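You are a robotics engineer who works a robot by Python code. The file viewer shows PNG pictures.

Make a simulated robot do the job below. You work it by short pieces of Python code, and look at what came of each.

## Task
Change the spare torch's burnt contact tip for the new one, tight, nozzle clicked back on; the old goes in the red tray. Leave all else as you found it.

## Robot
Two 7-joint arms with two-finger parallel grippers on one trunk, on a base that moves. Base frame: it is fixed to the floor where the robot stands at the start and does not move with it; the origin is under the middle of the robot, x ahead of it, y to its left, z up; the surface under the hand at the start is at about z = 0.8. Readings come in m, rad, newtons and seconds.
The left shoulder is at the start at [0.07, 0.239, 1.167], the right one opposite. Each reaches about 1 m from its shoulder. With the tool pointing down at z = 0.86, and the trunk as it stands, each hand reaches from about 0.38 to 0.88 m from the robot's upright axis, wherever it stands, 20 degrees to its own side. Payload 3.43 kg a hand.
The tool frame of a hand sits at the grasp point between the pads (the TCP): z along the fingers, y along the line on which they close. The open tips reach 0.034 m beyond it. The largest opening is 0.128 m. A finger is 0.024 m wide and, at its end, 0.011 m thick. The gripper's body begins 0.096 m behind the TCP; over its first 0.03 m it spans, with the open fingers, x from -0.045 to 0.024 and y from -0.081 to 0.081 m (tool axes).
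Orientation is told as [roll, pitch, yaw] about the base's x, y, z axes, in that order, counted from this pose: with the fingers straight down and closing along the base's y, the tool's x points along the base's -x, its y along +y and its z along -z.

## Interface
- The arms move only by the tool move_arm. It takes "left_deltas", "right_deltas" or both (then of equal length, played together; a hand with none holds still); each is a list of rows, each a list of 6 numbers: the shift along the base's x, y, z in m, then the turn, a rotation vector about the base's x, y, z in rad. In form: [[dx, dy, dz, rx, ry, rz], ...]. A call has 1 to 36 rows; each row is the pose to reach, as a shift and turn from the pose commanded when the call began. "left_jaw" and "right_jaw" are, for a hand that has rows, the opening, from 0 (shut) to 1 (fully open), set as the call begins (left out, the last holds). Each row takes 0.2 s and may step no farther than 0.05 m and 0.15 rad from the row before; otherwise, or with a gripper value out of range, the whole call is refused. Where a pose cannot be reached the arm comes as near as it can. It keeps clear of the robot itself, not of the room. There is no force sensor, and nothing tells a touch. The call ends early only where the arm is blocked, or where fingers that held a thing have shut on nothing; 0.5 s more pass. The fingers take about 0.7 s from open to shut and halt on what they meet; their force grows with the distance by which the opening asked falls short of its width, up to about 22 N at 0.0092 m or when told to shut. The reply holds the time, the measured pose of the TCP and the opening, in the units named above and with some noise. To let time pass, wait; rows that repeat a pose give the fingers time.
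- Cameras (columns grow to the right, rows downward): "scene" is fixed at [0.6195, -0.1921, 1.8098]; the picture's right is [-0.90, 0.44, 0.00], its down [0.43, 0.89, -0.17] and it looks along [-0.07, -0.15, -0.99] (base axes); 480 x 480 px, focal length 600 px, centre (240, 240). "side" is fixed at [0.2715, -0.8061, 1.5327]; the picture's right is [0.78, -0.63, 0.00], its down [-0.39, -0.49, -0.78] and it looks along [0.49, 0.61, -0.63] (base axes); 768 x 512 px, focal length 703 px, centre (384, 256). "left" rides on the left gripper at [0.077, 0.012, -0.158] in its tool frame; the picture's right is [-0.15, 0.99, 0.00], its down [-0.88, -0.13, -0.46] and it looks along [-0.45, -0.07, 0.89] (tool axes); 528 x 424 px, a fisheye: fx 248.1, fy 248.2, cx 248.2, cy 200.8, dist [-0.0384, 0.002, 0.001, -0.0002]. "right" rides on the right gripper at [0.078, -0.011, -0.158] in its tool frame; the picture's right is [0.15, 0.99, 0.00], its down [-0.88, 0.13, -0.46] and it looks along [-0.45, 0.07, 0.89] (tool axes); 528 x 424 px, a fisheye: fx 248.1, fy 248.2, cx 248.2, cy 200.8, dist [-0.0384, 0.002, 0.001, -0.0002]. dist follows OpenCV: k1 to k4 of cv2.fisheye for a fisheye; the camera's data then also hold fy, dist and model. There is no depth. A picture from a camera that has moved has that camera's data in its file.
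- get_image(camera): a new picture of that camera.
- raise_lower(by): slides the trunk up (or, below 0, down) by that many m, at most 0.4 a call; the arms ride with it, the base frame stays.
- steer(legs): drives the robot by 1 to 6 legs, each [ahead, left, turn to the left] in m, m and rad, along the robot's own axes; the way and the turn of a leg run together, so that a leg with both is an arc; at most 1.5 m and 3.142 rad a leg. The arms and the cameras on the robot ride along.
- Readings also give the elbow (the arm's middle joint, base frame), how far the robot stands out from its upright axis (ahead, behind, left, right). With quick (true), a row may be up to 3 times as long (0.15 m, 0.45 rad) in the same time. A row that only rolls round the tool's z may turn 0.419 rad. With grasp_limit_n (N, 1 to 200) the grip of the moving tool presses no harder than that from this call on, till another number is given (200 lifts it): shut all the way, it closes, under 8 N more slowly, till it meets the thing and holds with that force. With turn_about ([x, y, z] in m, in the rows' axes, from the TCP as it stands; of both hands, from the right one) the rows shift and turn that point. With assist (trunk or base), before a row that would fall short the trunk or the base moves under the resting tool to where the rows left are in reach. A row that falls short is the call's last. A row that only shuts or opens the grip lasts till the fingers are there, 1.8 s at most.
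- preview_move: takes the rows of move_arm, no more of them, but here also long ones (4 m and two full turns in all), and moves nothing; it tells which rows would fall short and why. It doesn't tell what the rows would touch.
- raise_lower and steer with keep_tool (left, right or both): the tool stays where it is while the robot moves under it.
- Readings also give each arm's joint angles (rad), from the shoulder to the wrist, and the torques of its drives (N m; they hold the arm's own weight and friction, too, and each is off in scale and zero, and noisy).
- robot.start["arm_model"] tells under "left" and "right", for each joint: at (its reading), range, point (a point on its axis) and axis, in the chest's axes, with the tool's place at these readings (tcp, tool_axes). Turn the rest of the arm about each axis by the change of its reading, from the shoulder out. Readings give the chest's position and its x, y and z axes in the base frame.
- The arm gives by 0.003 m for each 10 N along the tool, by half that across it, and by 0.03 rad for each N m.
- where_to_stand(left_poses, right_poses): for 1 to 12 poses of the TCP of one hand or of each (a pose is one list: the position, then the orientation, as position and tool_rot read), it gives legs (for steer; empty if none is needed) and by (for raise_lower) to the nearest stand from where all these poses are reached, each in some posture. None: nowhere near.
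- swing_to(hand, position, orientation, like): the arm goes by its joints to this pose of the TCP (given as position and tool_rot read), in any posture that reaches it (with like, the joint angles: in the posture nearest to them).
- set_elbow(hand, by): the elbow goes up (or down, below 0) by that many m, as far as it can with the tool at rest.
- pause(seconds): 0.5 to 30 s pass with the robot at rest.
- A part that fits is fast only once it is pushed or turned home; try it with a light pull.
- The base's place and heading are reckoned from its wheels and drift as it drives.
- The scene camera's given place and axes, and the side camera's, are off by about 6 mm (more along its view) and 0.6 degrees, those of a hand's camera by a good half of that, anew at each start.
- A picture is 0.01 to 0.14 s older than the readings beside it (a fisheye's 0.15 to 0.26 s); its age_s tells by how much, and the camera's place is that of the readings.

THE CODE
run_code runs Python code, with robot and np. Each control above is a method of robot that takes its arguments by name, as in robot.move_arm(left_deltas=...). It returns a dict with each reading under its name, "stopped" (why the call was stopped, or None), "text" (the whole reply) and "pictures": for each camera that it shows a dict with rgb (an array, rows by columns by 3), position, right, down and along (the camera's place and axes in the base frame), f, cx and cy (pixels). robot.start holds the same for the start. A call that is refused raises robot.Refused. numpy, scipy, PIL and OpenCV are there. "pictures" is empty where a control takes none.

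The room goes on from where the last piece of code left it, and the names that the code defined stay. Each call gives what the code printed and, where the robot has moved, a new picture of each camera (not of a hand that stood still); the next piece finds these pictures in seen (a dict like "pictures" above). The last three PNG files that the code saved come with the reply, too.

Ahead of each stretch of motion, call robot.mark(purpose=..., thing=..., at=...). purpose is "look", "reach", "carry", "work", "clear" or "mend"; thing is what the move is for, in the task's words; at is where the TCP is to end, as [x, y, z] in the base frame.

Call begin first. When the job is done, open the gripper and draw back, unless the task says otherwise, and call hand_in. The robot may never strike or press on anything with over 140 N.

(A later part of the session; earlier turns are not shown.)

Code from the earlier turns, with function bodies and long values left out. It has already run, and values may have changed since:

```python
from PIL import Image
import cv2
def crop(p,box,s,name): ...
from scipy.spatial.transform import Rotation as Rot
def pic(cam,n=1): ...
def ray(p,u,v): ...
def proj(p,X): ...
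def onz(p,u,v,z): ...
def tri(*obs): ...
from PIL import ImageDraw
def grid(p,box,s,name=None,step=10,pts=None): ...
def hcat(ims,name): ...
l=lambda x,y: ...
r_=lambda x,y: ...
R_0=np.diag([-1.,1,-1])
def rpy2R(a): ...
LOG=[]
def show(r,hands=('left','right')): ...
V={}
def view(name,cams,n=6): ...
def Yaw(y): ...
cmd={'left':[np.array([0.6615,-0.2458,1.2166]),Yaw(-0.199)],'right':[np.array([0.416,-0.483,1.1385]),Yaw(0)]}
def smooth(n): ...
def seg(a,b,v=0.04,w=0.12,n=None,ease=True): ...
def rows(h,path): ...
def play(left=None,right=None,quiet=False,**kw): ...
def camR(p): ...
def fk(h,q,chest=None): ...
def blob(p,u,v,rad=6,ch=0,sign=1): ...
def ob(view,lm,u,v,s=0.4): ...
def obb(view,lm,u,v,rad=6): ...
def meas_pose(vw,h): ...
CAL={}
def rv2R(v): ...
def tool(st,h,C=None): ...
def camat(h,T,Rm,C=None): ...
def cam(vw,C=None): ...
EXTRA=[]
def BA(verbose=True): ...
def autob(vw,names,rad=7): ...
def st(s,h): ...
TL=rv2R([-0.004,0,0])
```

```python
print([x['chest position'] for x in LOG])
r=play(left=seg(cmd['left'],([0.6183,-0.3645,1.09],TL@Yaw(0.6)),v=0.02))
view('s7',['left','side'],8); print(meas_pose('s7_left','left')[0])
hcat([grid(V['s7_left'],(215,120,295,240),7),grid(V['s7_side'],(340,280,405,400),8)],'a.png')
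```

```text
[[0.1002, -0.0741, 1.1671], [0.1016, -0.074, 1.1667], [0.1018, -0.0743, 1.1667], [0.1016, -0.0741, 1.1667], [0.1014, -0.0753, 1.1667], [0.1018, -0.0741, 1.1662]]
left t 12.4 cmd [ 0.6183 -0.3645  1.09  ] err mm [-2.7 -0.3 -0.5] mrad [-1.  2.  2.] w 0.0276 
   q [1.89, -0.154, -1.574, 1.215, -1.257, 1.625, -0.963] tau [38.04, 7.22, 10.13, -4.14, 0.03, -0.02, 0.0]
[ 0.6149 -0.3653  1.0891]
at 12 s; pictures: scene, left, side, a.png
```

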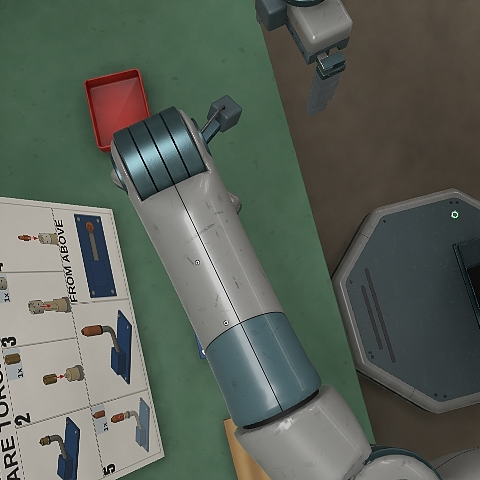

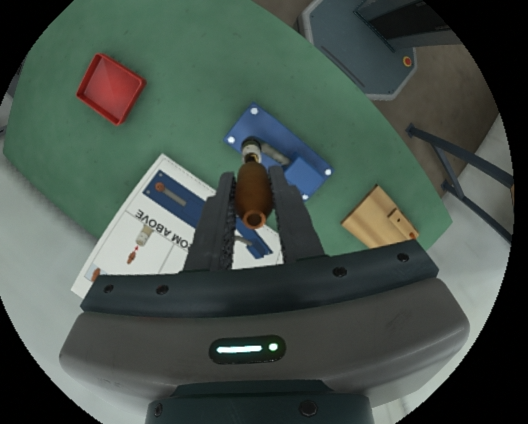

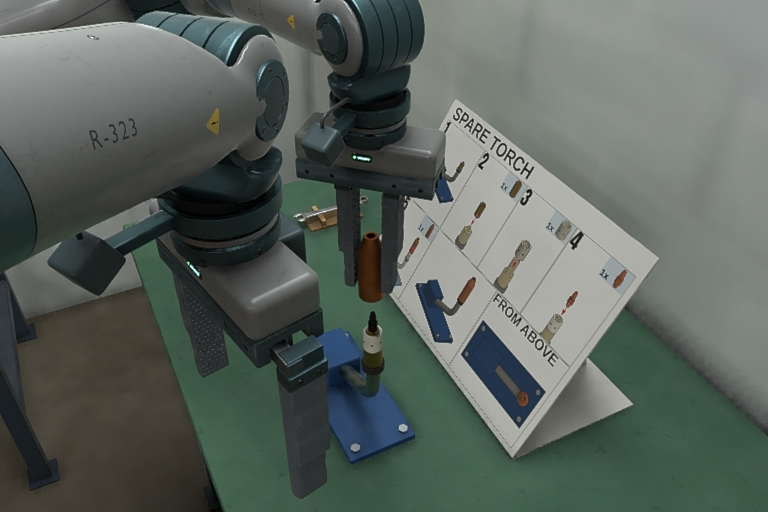

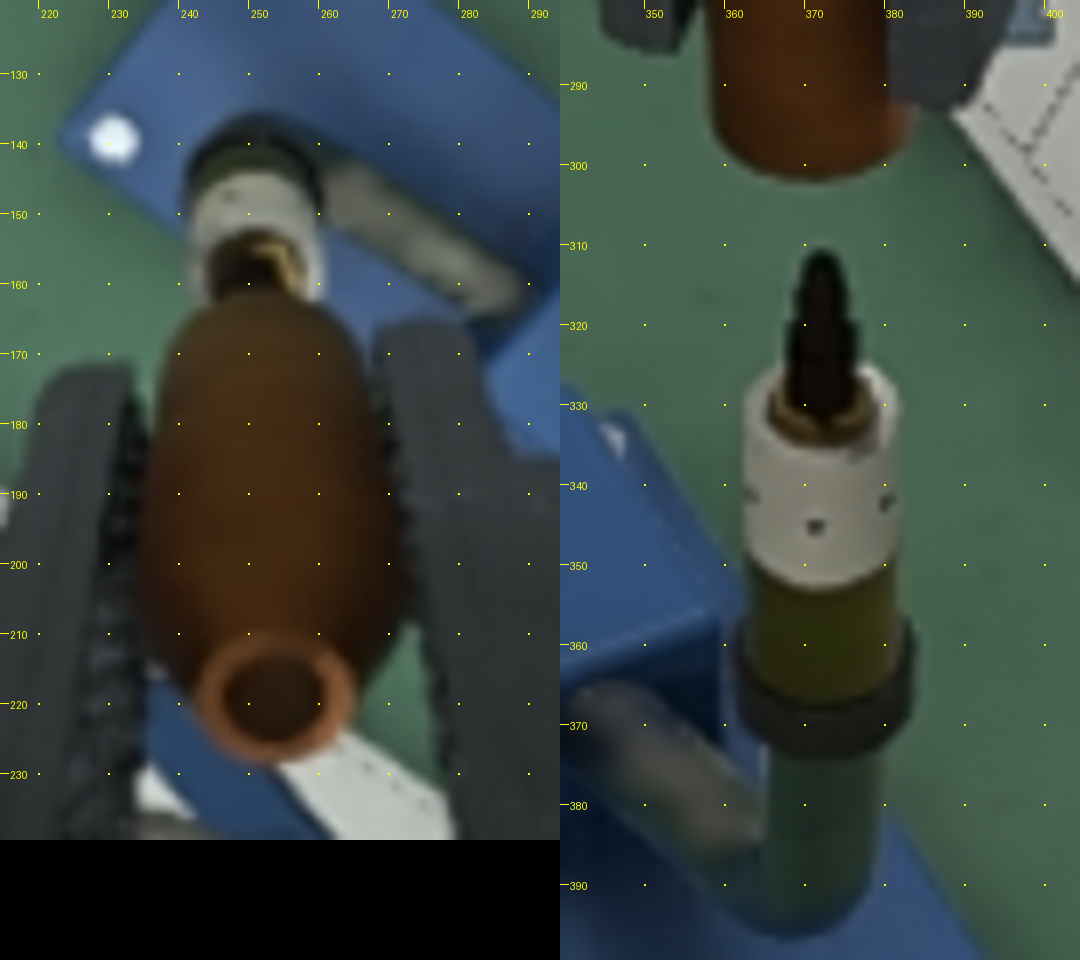

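```python
def bez(a,ctrl,b,v=0.045,w=0.14,n=None,rot=(0,1)):
    pts=np.array([a[0]]+list(ctrl)+[b[0]],float);t=np.linspace(0,1,400)[:,None]
    cur=[p[None]+0*t for p in pts]
    while len(cur)>1: cur=[(1-t)*x+t*y for x,y in zip(cur,cur[1:])]
    c=cur[0];s=np.r_[0,np.cumsum(np.linalg.norm(np.diff(c,axis=0),axis=1))]
    rv=Rot.from_matrix(b[1]@a[1].T).as_rotvec()
    if n is None: n=int(max(2,np.ceil(1.4*s[-1]/v),np.ceil(1.4*np.linalg.norm(rv)/w/(rot[1]-rot[0]))))
    u=np.arange(1,n+1)/n;u=0.2*u+0.8*(3*u**2-2*u**3)
    return [(np.array([np.interp(x*s[-1],s,c[:,i]) for i in range(3)]),rv2R(rv*np.clip((x-rot[0])/(rot[1]-rot[0]),0,1))@a[1]) for x in u]
for s in ['s4','s5','s6','s7']: autob(s+'_left',['b1','b2','b3'])
ob('s5_left','noz',253.8,219.0,.3)
ob('s7_left',('F','left',1,-1),233.5,171,.5);ob('s7_left',('F','left',1,1),267.5,165.7,.5)
robot.mark(purpose='carry',thing='nozzle',at=[0.668,-0.04,0.862])
r=play(left=bez(cmd['left'],[[0.64,-0.2,1.09],[0.668,-0.04,1.03]],([0.668,-0.04,0.89],Yaw(-0.21))))
view('s8',['left','side','scene'],8)
c=cam('s8_left')
grid(c,(60,60,460,300),3.5,'a.png',step=20,pts=proj(c,[CAL[k] for k in ['hole','brd','b3','b4','ring','cBL']]))
hcat([grid(V['s8_scene'],(177,215,209,250),20),grid(V['s8_side'],(356,305,388,345),20)],'b.png')
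```

```text
left t 16.1 cmd [ 0.668 -0.04   0.89 ] err mm [-2.8  2.   0.8] mrad [ 1.  5. -0.] w 0.0276 
   q [1.599, 0.62, -1.71, 1.955, -1.595, 1.449, -1.82] tau [35.45, 1.86, 11.93, -0.7, 0.11, -0.02, 0.09]
at 16 s; pictures: scene, left, side, a.png, b.png
```

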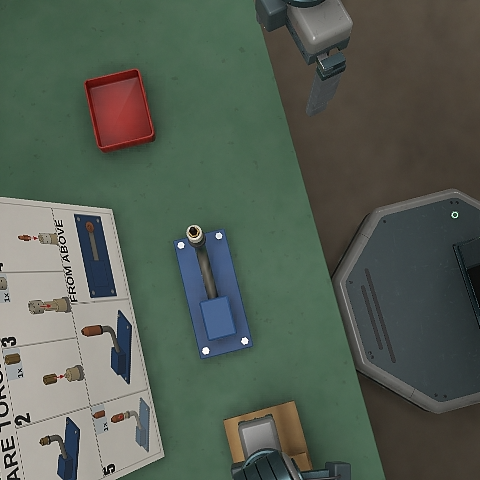

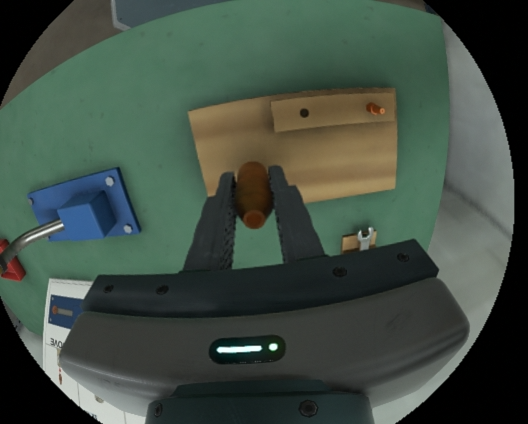

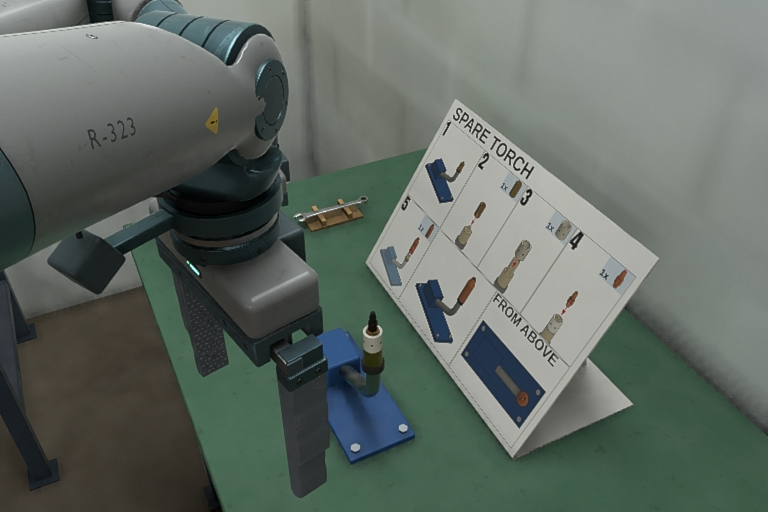

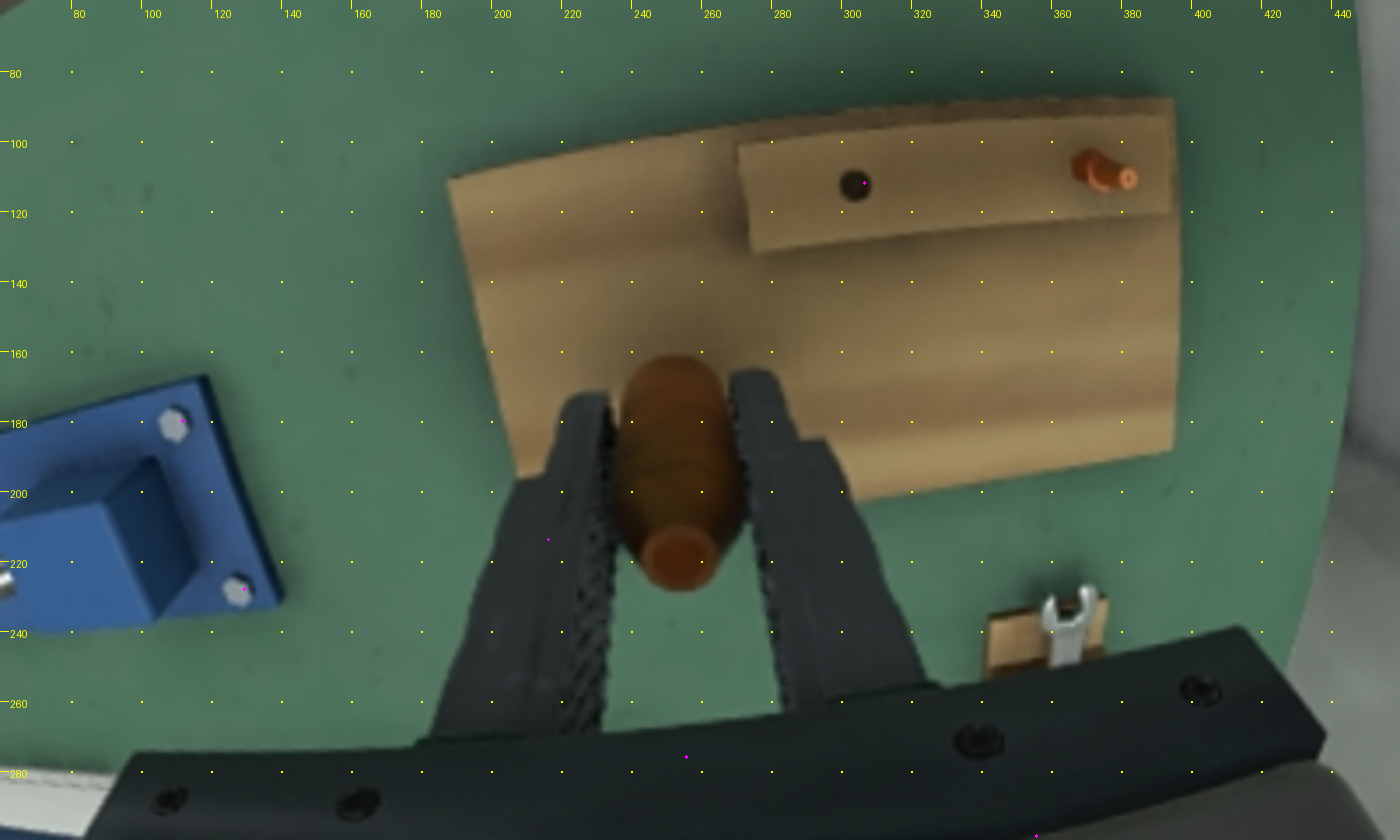

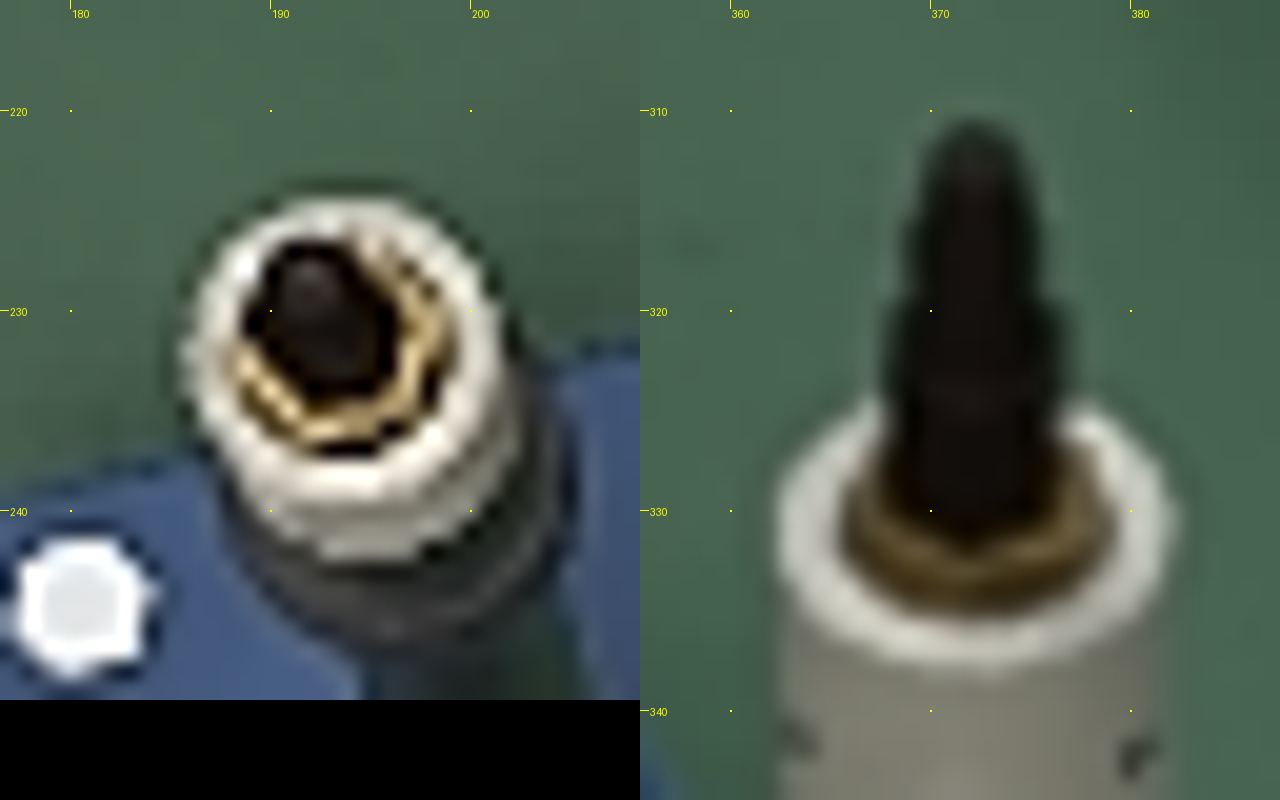

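```python
def tiles(items,name,half=12,s=12,cols=5):
    ims=[]
    for vw,u,v in items:
        u0,v0=int(round(u)),int(round(v)); im=grid(V[vw],(u0-half,v0-half,u0+half,v0+half),s,step=5,pts=[(u,v)])
        ImageDraw.Draw(im).text((40,im.height-14),f'{vw} {u:.1f},{v:.1f}',fill=(255,255,255)); ims.append(im)
    w=ims[0].width;o=Image.new('RGB',(w*min(cols,len(ims)),w*((len(ims)-1)//cols+1)))
    for i,im in enumerate(ims): o.paste(im,(i%cols*w,i//cols*w))
    o.save(name)
tiles([('s8_left',187,110.5),('s0_left',242.5,121.5),('s1_left',309.8,69),('s8_scene',295.5,401),('s3_left',399,205),
 ('s8_left',395,188),('s1_left',394.3,114.5),('s0_right',414.3,267),('s8_left',381.8,110.3),('s1_left',386.2,76.7),
 ('s0_left',323.3,139),('s0_right',430.3,246.8),('s8_left',109,180.7),('s8_left',127.2,228.5),('s8_scene',223.2,420.4)],'a.png')
```

```text
at 16 s; pictures: a.png
```

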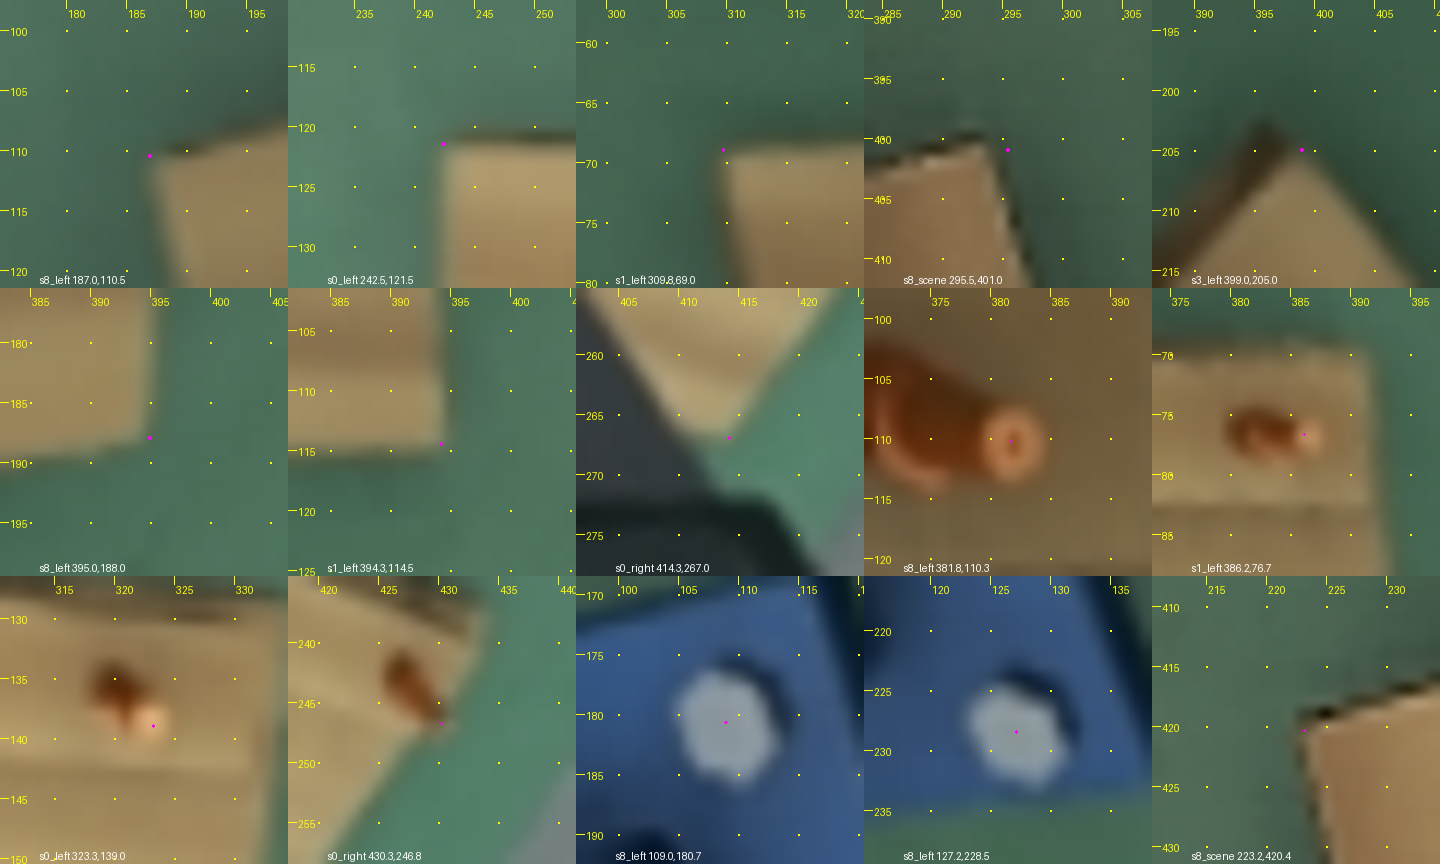

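```python
for vw,u,v in [('s8_left',186.8,111),('s0_left',242.5,121.3),('s1_left',309.8,69),('s8_scene',293.9,400),('s3_left',398.3,204.9)]: ob(vw,'c0',u,v,.4)
for vw,u,v in [('s8_left',395,188.2),('s1_left',394.7,114.7),('s0_right',413.7,267.2)]: ob(vw,'c2',u,v,.4)
for vw,u,v in [('s8_left',381.9,110.4),('s1_left',386.3,76.8),('s0_left',323.1,138.6)]: ob(vw,'new',u,v,.25)
ob('s0_scene','brd',223.0,419.6,.4)
obb('s8_left','b3',109,180.7,8);obb('s8_left','b4',127.2,228.5,8)
ob('s8_left','hole',*blob(V['s8_left'],304,112.5,7,sign=-1),.2)
EXTRA.append(lambda C:[(C['b1'][2]-C[k][2])/.0003 for k in ['b2','b3','b4']]+[(C['c0'][2]-C[k][2])/.0003 for k in ['c2','brd']])
BA()
for s in ['s4','s5','s6','s7','s8']: st(s,'left')
def circ(C,r,n=36,Rm=np.eye(3)): 
    a=np.linspace(0,2*np.pi,n,endpoint=False); return np.array(C)+np.c_[r*np.cos(a),r*np.sin(a),0*a]@Rm.T
from scipy.optimize import brentq
cs=cam('s8_side');AX=CAL['noz'][:2].copy()
def zfront(v,r): return brentq(lambda z:proj(cs,circ([*AX,z],r))[:,1].max()-v,0.8,1.2)
print('noz bottom',zfront(369.2,.0135),'brass top',zfront(353.2,.011),'diff top',zfront(337.7,.011),'tip top',zfront(312,0.0001),'hex bottom',zfront(331.6,.0052),'hex top',zfront(325.3,.0052))
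print(np.linalg.norm(cs['position']-[*AX,.99])/cs['f'])
```

```text
drift [ 0.0003 -0.0008  0.0042] +- [0.76 1.18 1.66]
fing [-0.0004  0.0007 -0.0001  0.0114] +- [0.15 0.3  0.95 8.38]
('cam', 'scene') [-0.001   0.0024  0.0051 -0.0099 -0.0082 -0.0004] +- [2.34 2.44 1.87 2.47 2.45 1.69]
('cam', 'side') [ 0.005   0.0005 -0.0002 -0.0009 -0.0092  0.0035] +- [1.72 2.18 2.02 2.55 2.11 2.28]
('cam', 'left') [ 0.002  -0.0025 -0.0024  0.0034  0.0041  0.0029] +- [0.56 0.34 1.2  1.27 1.55 1.35]
('cam', 'right') [-0.0042  0.0034  0.0046  0.0055  0.0008  0.0043] +- [0.66 0.57 1.49 2.26 2.3  1.94]
b1 [ 0.5816 -0.3754  0.8155] +- [0.41 0.36 1.24]
b2 [ 0.6461 -0.3893  0.8155] +- [0.42 0.36 1.26]
b3 [ 0.6194 -0.1985  0.8154] +- [0.43 0.4  1.23]
b4 [ 0.6839 -0.2121  0.8156] +- [0.45 0.41 1.26]
noz [ 0.6172 -0.3643  1.0129] +- [0.37 0.32 1.13]
cBR [ 0.7266 -0.5023  0.8054] +- [0.9  0.72 1.91]
cBL [ 0.8151 -0.0907  0.8073] +- [1.18 0.99 2.7 ]
hole [0.6294 0.0267 0.8231] +- [0.61 0.57 1.7 ]
ring [0.9093 0.0384 0.8259] +- [2.04 1.73 3.04]
brd [ 0.7058 -0.1003  0.8109] +- [0.76 0.7  1.56]
c0 [ 0.5892 -0.0779  0.8109] +- [0.57 0.51 1.53]
c2 [0.7494 0.1174 0.8109] +- [1.01 0.98 1.56]
new [0.6433 0.0972 0.8448] +- [0.91 1.33 2.82]
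  resid ('s3_left', 'b2') [-0.48 -0.02]
  resid ('s3_left', 'b3') [0.41 0.22]
cost 53.27240830781978 97
s4 left T [ 0.6161 -0.3636  0.9858] rpy [-0.002   0.0045  0.6032] T-cmd mm [-1.5  2.2  1.8]
s5 left T [ 0.617  -0.3647  0.9855] rpy [-0.0028  0.003   0.6036] T-cmd mm [-1.   0.3  1.5]
s6 left T [ 0.6168 -0.364   1.0133] rpy [-0.0002  0.003   0.6039] T-cmd mm [-1.2  1.   4.3]
s7 left T [ 0.6151 -0.3647  1.089 ] rpy [-0.0012  0.0029  0.6028] T-cmd mm [-3.2 -0.2 -1. ]
s8 left T [ 0.6648 -0.038   0.8913] rpy [ 0.001   0.0051 -0.2097] T-cmd mm [-3.2  2.   1.3]
noz bottom 0.935453662610402 brass top 0.9588779378923734 diff top 0.9832314340339123 tip top 1.011415983492508 hex bottom 0.9868317606232566 hex top 0.9964196711716468
0.0011059141325403686
at 16 s; pictures: none, as the robot has not moved
```

```python
r=play(left=[(np.array([0.668,-0.04,z]),Yaw(-0.21)) for z in (0.878,0.868,0.863,0.860,0.8585)])
view('s9',['left'],3); print(meas_pose('s9_left','left')[0])
hcat([grid(V['s8_left'],(215,140,295,240),6),grid(V['s9_left'],(215,140,295,240),6)],'a.png')
```

```text
left t 17.4 cmd [ 0.668  -0.04    0.8585] err mm [-1.6  1.3  3.3] mrad [ 1.  3. -0.] w 0.0276 
   q [1.552, 0.611, -1.731, 1.937, -1.648, 1.417, -1.822] tau [33.28, 1.85, 10.0, 0.08, -0.19, -0.29, 0.08]
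[ 0.6655 -0.0386  0.8619]
at 17 s; pictures: scene, left, side, a.png
```

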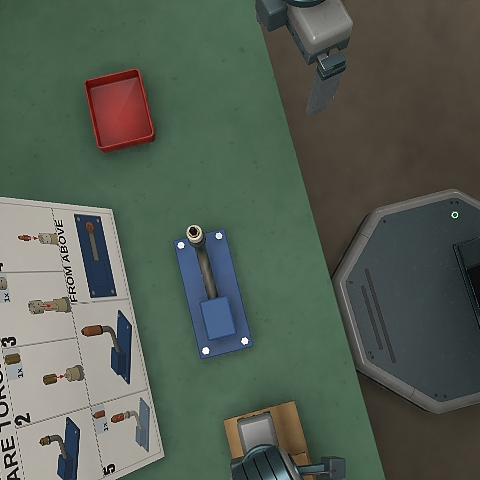

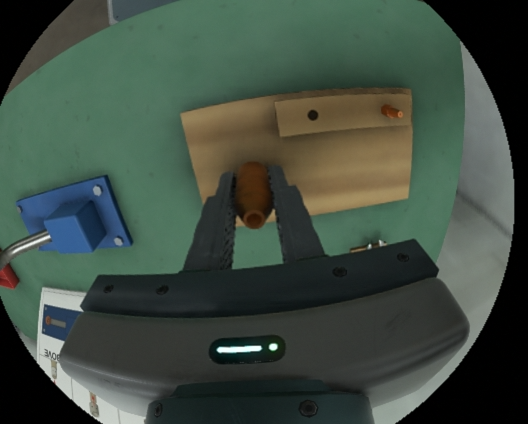

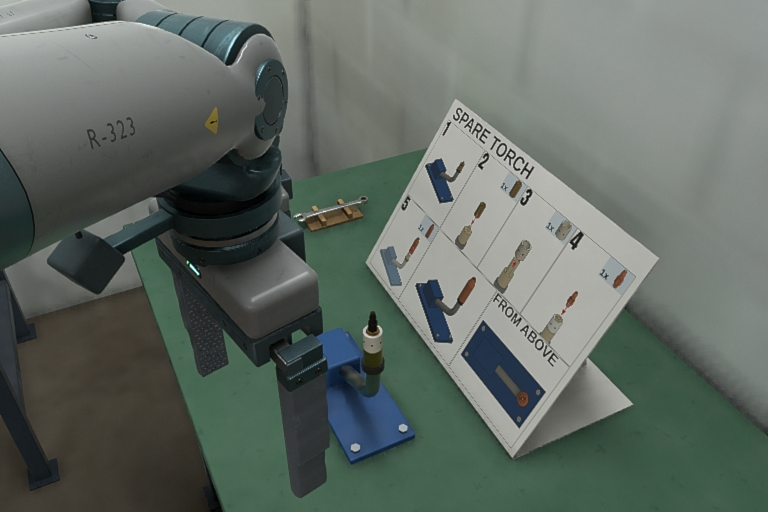

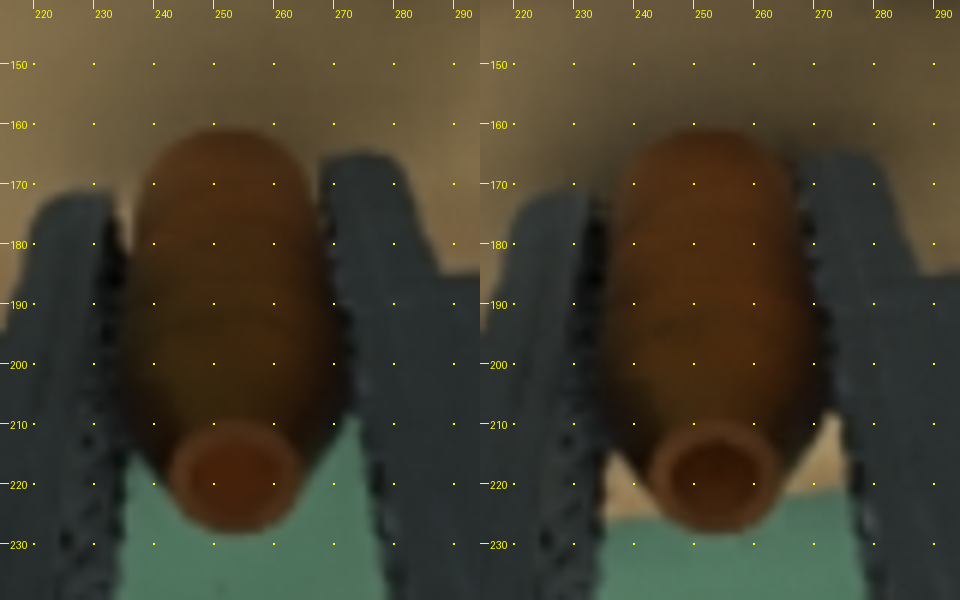

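```python
NOZ_SET=(cmd['left'][0].copy(),cmd['left'][1].copy())
robot.mark(purpose='clear',thing='nozzle',at=[0.668,-0.04,0.945])
r=play(left=[(np.array([0.668,-0.04,0.8595]),Yaw(-0.21))],left_jaw=0.38)
a=(np.array([0.668,-0.04,0.93]),Yaw(-0.21))
robot.mark(purpose='reach',thing='spanner',at=[0.85,0.051,0.852])
r=play(left=[(np.array([0.668,-0.04,z]),Yaw(-0.21)) for z in (0.873,0.9,0.93)]+bez(a,[[0.68,-0.035,0.98],[0.82,0.04,0.96]],([0.85,0.051,0.885],Yaw(-0.21))))
view('s10',['left','side','scene'],8)
c=cam('s10_left')
hcat([grid(c,(205,80,300,260),6),grid(V['s10_side'],(285,150,385,250),9)],'a.png')
```

```text
left t 18.1 cmd [ 0.668  -0.04    0.8595] err mm [-2.3 -0.2  1.2] mrad [ 1.  3. -0.] w 0.0484 
   q [1.55, 0.611, -1.731, 1.937, -1.649, 1.417, -1.82] tau [35.94, 3.43, 10.42, 1.06, 0.03, 0.12, 0.08]
left t 20.8 cmd [0.85  0.051 0.885] err mm [ 0.1 -0.4  0.7] mrad [ 4.  7. -3.] w 0.0484 
   q [1.555, 0.621, -1.669, 1.34, -1.557, 1.466, -2.436] tau [39.13, 3.14, 10.1, 0.3, -0.04, -0.09, 0.08]
at 21 s; pictures: scene, left, side, a.png
```

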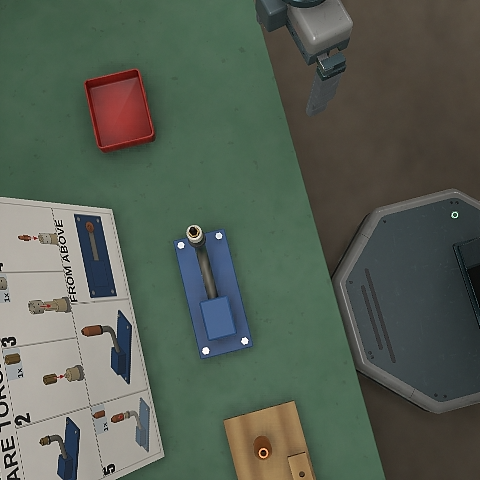

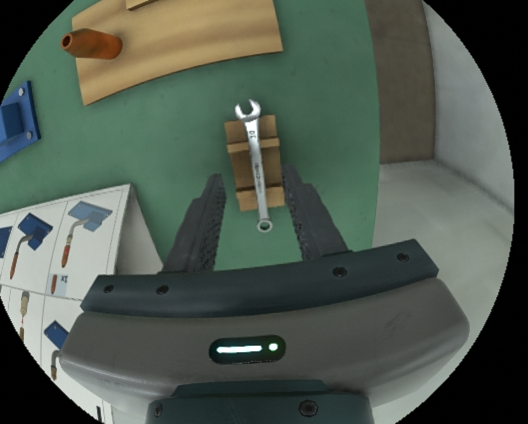

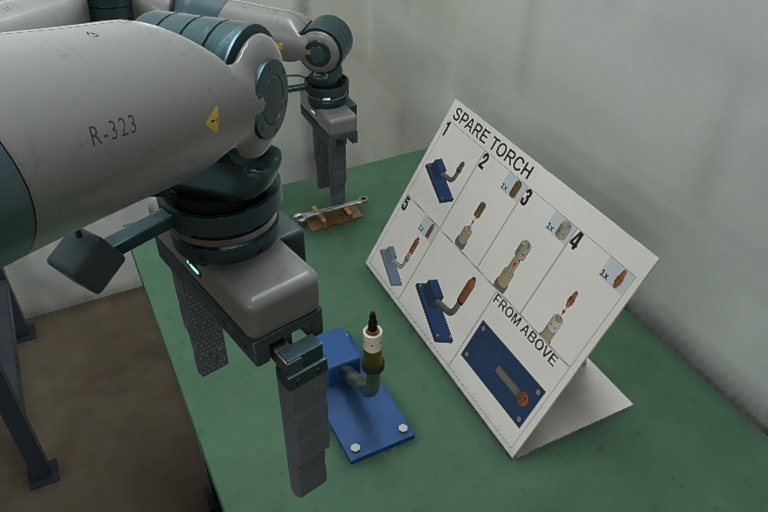

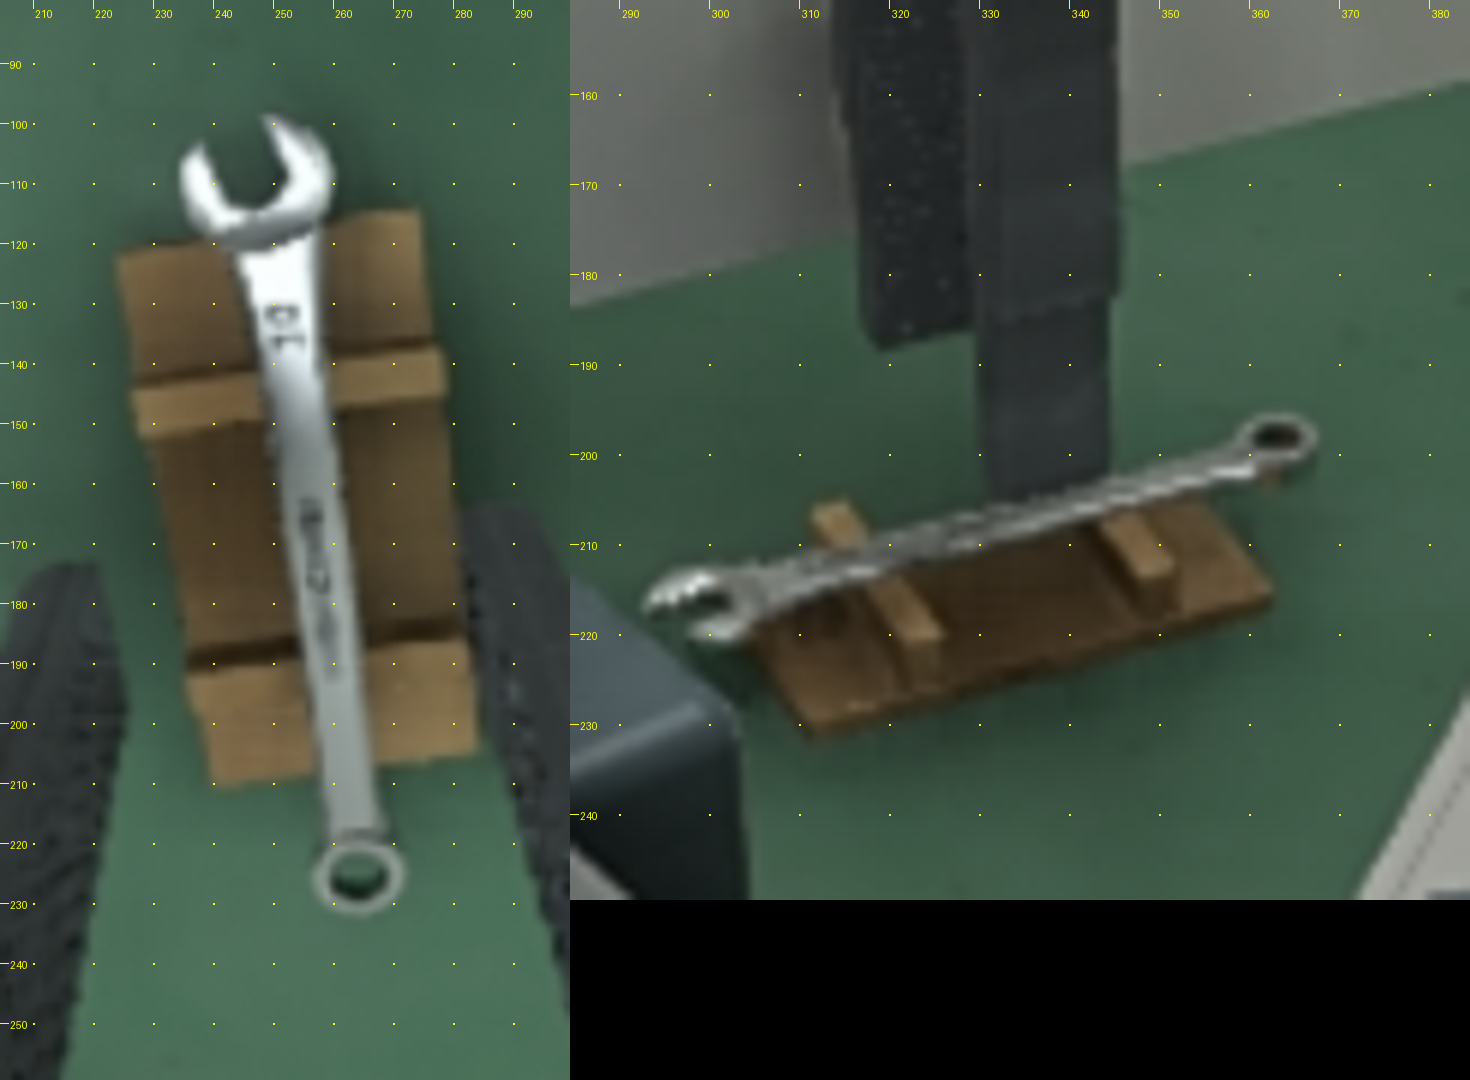

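```python
ob('s10_left','ring',264.2,225.4,.3);ob('s0_side','ring',363.1,197.9,.3)
ob('s10_left','p1a',278.5,137.2,.5);ob('s10_side','p1a',311,205.8,.5)
ob('s10_left','p1b',227.5,152.5,.5);ob('s10_side','p1b',326,220,.5)
ob('s10_left','p2b',236,198.5,.7);ob('s10_side','p2b',351.7,212.6,.5)
ob('s10_left','r1',239.7,210.8,.5);ob('s10_side','r1',362.7,215.3,.5)
ob('s10_left','r0',223.8,122,.5);ob('s10_side','r0',310.8,229.8,.5);ob('s8_left','r0',342,235.3,.7)
ob('s10_left','pr',248.3,98.5,.5);ob('s10_side','pr',292.6,216.6,.6)
ob('s10_side',('F','left',1,1),319,188.5,.7)
ob('s9_left','hole',*blob(V['s9_left'],312.7,115,8,sign=-1),.2)
c=cam('s10_left')
tiles([('s10_left',*proj(c,CAL[k])) for k in ['c2','brd','cBL','b3','b4']]+[('s9_left',*proj(cam('s9_left'),CAL[k])) for k in ['c2','c0','new','b3','b4']],'a.png')
BA()
```

```text
drift [ 0.0002 -0.0009  0.0046] +- [0.73 1.15 1.6 ]
fing [-0.0004  0.0006  0.      0.013 ] +- [0.15 0.3  0.95 8.15]
('cam', 'scene') [-0.0009  0.0024  0.0061 -0.0097 -0.0079 -0.0003] +- [2.32 2.44 1.82 2.44 2.42 1.53]
('cam', 'side') [ 0.0054  0.0034  0.0016 -0.0042 -0.0073  0.0017] +- [1.12 1.46 1.76 1.7  1.62 1.32]
('cam', 'left') [ 0.0021 -0.0025 -0.0027  0.0029  0.0046  0.0028] +- [0.51 0.32 1.17 1.22 1.41 1.19]
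('cam', 'right') [-0.0042  0.0034  0.0044  0.0055  0.0017  0.0045] +- [0.65 0.57 1.48 2.25 2.26 1.91]
b1 [ 0.5814 -0.3755  0.8152] +- [0.41 0.34 1.2 ]
b2 [ 0.646  -0.3894  0.8152] +- [0.41 0.34 1.21]
b3 [ 0.6192 -0.1983  0.8152] +- [0.39 0.36 1.19]
b4 [ 0.6838 -0.2119  0.8153] +- [0.42 0.37 1.22]
noz [ 0.6171 -0.3643  1.0131] +- [0.36 0.31 1.13]
cBR [ 0.7266 -0.5025  0.8048] +- [0.89 0.7  1.86]
cBL [ 0.8158 -0.0904  0.8049] +- [1.08 0.94 2.43]
hole [0.6293 0.0273 0.8226] +- [0.51 0.49 1.67]
ring [0.9115 0.0402 0.822 ] +- [0.81 0.5  1.55]
brd [ 0.7057 -0.1     0.8107] +- [0.71 0.67 1.53]
c0 [ 0.589  -0.0776  0.8107] +- [0.51 0.47 1.51]
c2 [0.7495 0.118  0.8107] +- [0.94 0.93 1.53]
new [0.6431 0.0976 0.845 ] +- [0.83 1.31 2.81]
p1a [0.8278 0.0842 0.8166] +- [0.78 0.65 1.92]
p1b [0.8251 0.0332 0.8156] +- [0.72 0.61 1.71]
p2b [0.8734 0.0228 0.8163] +- [0.96 0.76 1.77]
r1 [0.8943 0.0181 0.8041] +- [0.94 0.67 1.77]
r0 [0.797  0.0394 0.8027] +- [0.69 0.57 1.63]
pr [0.7829 0.0707 0.8206] +- [0.7  0.61 1.9 ]
  resid ('s3_left', 'b2') [-0.49 -0.04]
cost 58.99903157746743 113
at 21 s; pictures: a.png
```

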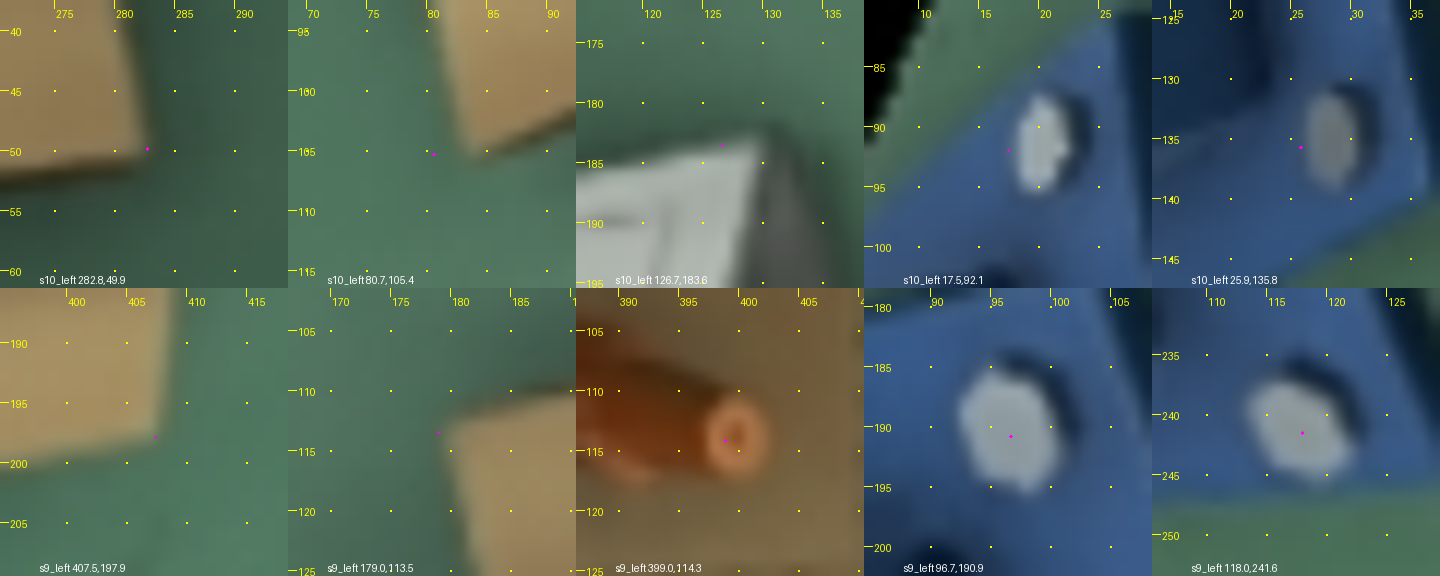

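```python
ob('s10_left','c2',282.7,50.3,.4);ob('s10_left','brd',83.2,105.9,.4);ob('s10_left','cBL',130.2,182.6,.6);ob('s10_left','b3',20.0,91.5,.3);ob('s10_left','b4',28.5,135.2,.3)
ob('s9_left','c2',407.6,198,.4);ob('s9_left','c0',179.5,112.9,.4);ob('s9_left','new',399.8,113.8,.25);ob('s9_left','b3',96.7,190.2,.25);ob('s9_left','b4',117.8,241.1,.25)
BA()
for s in ['s5','s8','s9','s10']: st(s,'left')
def ortho(c,ctr,half,mmpp=0.1,Rm=np.eye(3),name=None,lines=()):
    n=int(2*half*1e3/mmpp);g=(np.arange(n)-n/2+.5)*mmpp*1e-3
    X,Y=np.meshgrid(g,-g);pts=np.array(ctr)+np.c_[X.ravel(),Y.ravel(),0*X.ravel()]@Rm.T
    uv=proj(c,pts).astype(np.float32).reshape(n,n,2)
    im=Image.fromarray(cv2.remap(c['rgb'],uv[...,0],uv[...,1],cv2.INTER_CUBIC));d=ImageDraw.Draw(im)
    k=int(half*1e3//5)
    for i in range(-k,k+1):
        for j in range(-k,k+1): d.point([(n/2+i*5/mmpp+a,n/2-j*5/mmpp+b) for a in (-1,0) for b in (-1,0)],fill=(255,255,0))
        d.text((n/2+i*5/mmpp,0),str(i*5),fill=(255,255,0));d.text((0,n/2-i*5/mmpp),str(i*5),fill=(255,255,0))
    for L in lines: d.line([(n/2+x/mmpp,n/2-y/mmpp) for x,y in L],fill=(255,0,255))
    if name: im.save(name)
    return im
c=cam('s10_left');zs=CAL['pr'][2]
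print([onz(c,*q,zs) for q in [(252.8,140),(258.2,178),(262.8,214),(246,108.5)]],[onz(c,*q,CAL['p1a'][2]) for q in [(253,149),(259,189)]])
hcat([ortho(c,[0.85,0.054,zs],0.075,0.2,rv2R([0,0,-.21])),ortho(c,[0.792,0.066,zs],0.0175,0.05,rv2R([0,0,-.21]))],'a.png')
```

```text
drift [ 0.0005 -0.0003  0.0041] +- [0.72 1.13 1.57]
fing [-0.0004  0.0006  0.0001  0.0154] +- [0.15 0.3  0.95 8.15]
('cam', 'scene') [-0.0008  0.0034  0.0068 -0.0108 -0.0078 -0.0004] +- [2.32 2.44 1.77 2.45 2.41 1.46]
('cam', 'side') [ 0.0044  0.0026  0.0026 -0.0044 -0.0076  0.0015] +- [1.13 1.45 1.79 1.8  1.67 1.33]
('cam', 'left') [ 0.002  -0.0022 -0.003   0.0044  0.0057  0.0025] +- [0.51 0.31 1.17 1.16 1.44 1.05]
('cam', 'right') [-0.0041  0.0037  0.0039  0.0071  0.0022  0.0045] +- [0.65 0.57 1.47 2.22 2.23 1.87]
b1 [ 0.5813 -0.3757  0.8148] +- [0.4  0.35 1.19]
b2 [ 0.646  -0.3896  0.8148] +- [0.4  0.34 1.21]
b3 [ 0.6191 -0.1984  0.8148] +- [0.38 0.35 1.18]
b4 [ 0.6838 -0.2121  0.8149] +- [0.39 0.36 1.21]
noz [ 0.6171 -0.3643  1.0131] +- [0.36 0.31 1.12]
cBR [ 0.7267 -0.5029  0.8046] +- [0.88 0.7  1.86]
cBL [ 0.8161 -0.0901  0.8038] +- [0.7  0.71 1.72]
hole [0.6293 0.0276 0.8217] +- [0.5  0.45 1.65]
ring [0.9115 0.0397 0.8226] +- [0.81 0.5  1.61]
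brd [ 0.7063 -0.1     0.8105] +- [0.57 0.56 1.32]
c0 [ 0.5889 -0.0775  0.8106] +- [0.47 0.42 1.31]
c2 [0.7489 0.1174 0.8107] +- [0.59 0.53 1.32]
new [0.6427 0.0974 0.8457] +- [0.74 1.14 2.32]
p1a [0.8276 0.0838 0.817 ] +- [0.78 0.64 1.96]
p1b [0.8249 0.0326 0.8162] +- [0.71 0.6  1.76]
p2b [0.8732 0.0222 0.8169] +- [0.96 0.76 1.82]
r1 [0.8942 0.0175 0.8047] +- [0.94 0.67 1.83]
r0 [0.7966 0.0389 0.8033] +- [0.68 0.56 1.69]
pr [0.7825 0.0703 0.8211] +- [0.68 0.59 1.94]
  resid ('s3_left', 'b2') [-0.48 -0.05]
cost 75.5597631268125 123
s5 left T [ 0.6169 -0.3647  0.9855] rpy [-0.0028  0.003   0.6036] T-cmd mm [-1.1  0.3  1.5]
s8 left T [ 0.6647 -0.0375  0.8909] rpy [ 0.0015  0.0051 -0.21  ] T-cmd mm [-3.3  2.5  0.9]
s9 left T [ 0.6659 -0.0387  0.8612] rpy [ 0.0007  0.0037 -0.2097] T-cmd mm [-2.1  1.3  2.7]
s10 left T [0.8478 0.0495 0.8869] rpy [-0.0008  0.0081 -0.2112] T-cmd mm [-2.2 -1.5  1.9]
[array([0.8209, 0.0602, 0.8211]), array([0.8586, 0.0518, 0.8211]), array([0.8984, 0.0427, 0.8211]), array([0.7907, 0.0649, 0.8211])] [array([0.8302, 0.057 , 0.817 ]), array([0.8717, 0.0481, 0.817 ])]
at 21 s; pictures: a.png
```

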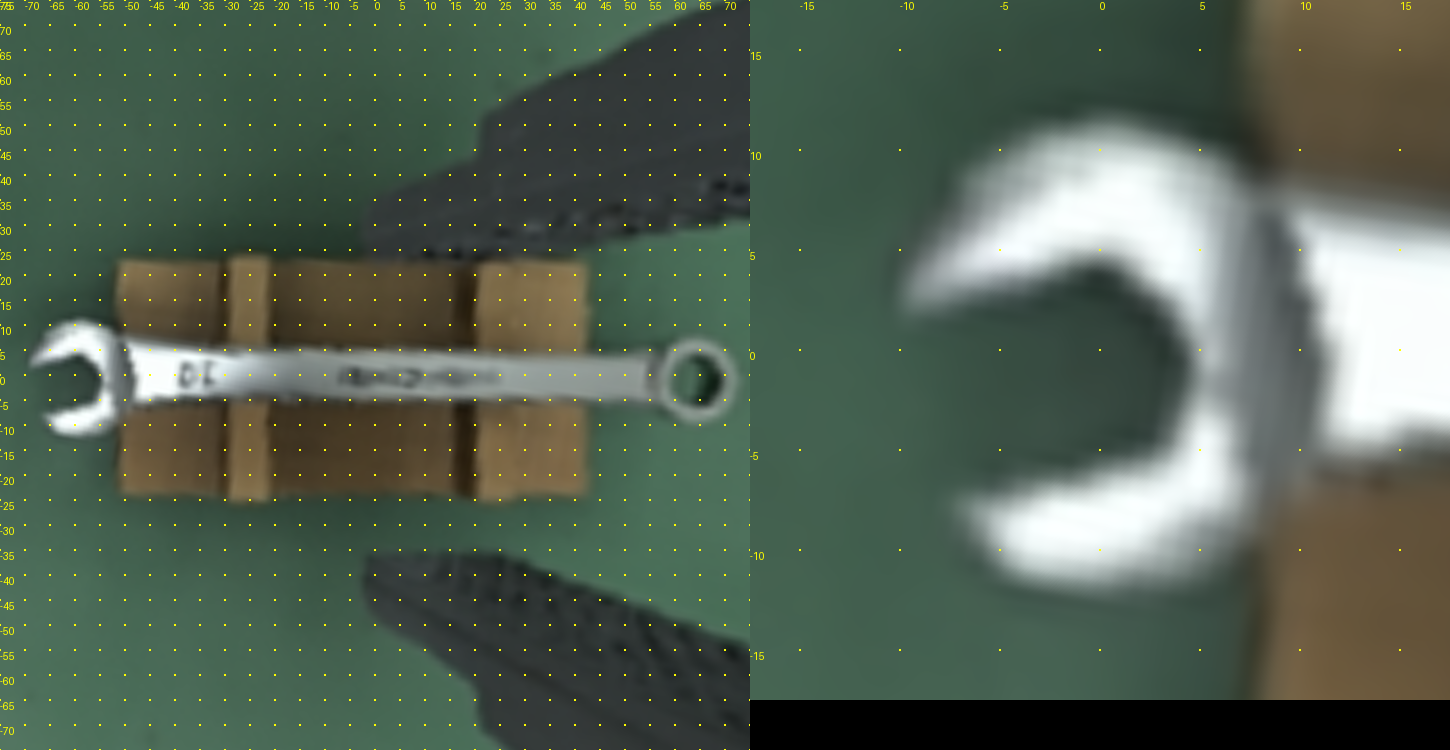

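```python
RS=rv2R([-0.001,-0.004,0])@Yaw(-0.213)
r=play(left=[(np.array([0.8538,0.0538,z]),RS) for z in (0.872,0.856,0.846,0.842)],left_jaw=0.22)
view('s11',['left','side'],6)
c=cam('s11_left'); st('s11','left')
hcat([grid(c,(205,90,300,260),6,pts=proj(c,[CAL[k] for k in ['ring','p1a','p1b','p2b','r0','r1','pr']])),grid(V['s11_side'],(285,150,385,250),9)],'a.png')
```

```text
left t 22.2 cmd [0.8538 0.0538 0.842 ] err mm [-0.3  0.9  0.9] mrad [-0.  2.  1.] w 0.0283 
   q [1.496, 0.618, -1.681, 1.312, -1.595, 1.403, -2.456] tau [39.04, 2.53, 9.86, -1.2, -0.13, -0.16, 0.02]
s11 left T [0.853  0.0542 0.8435] rpy [-0.0005 -0.0018 -0.2113] T-cmd mm [-0.8  0.4  1.5]
at 22 s; pictures: scene, left, side, a.png
```

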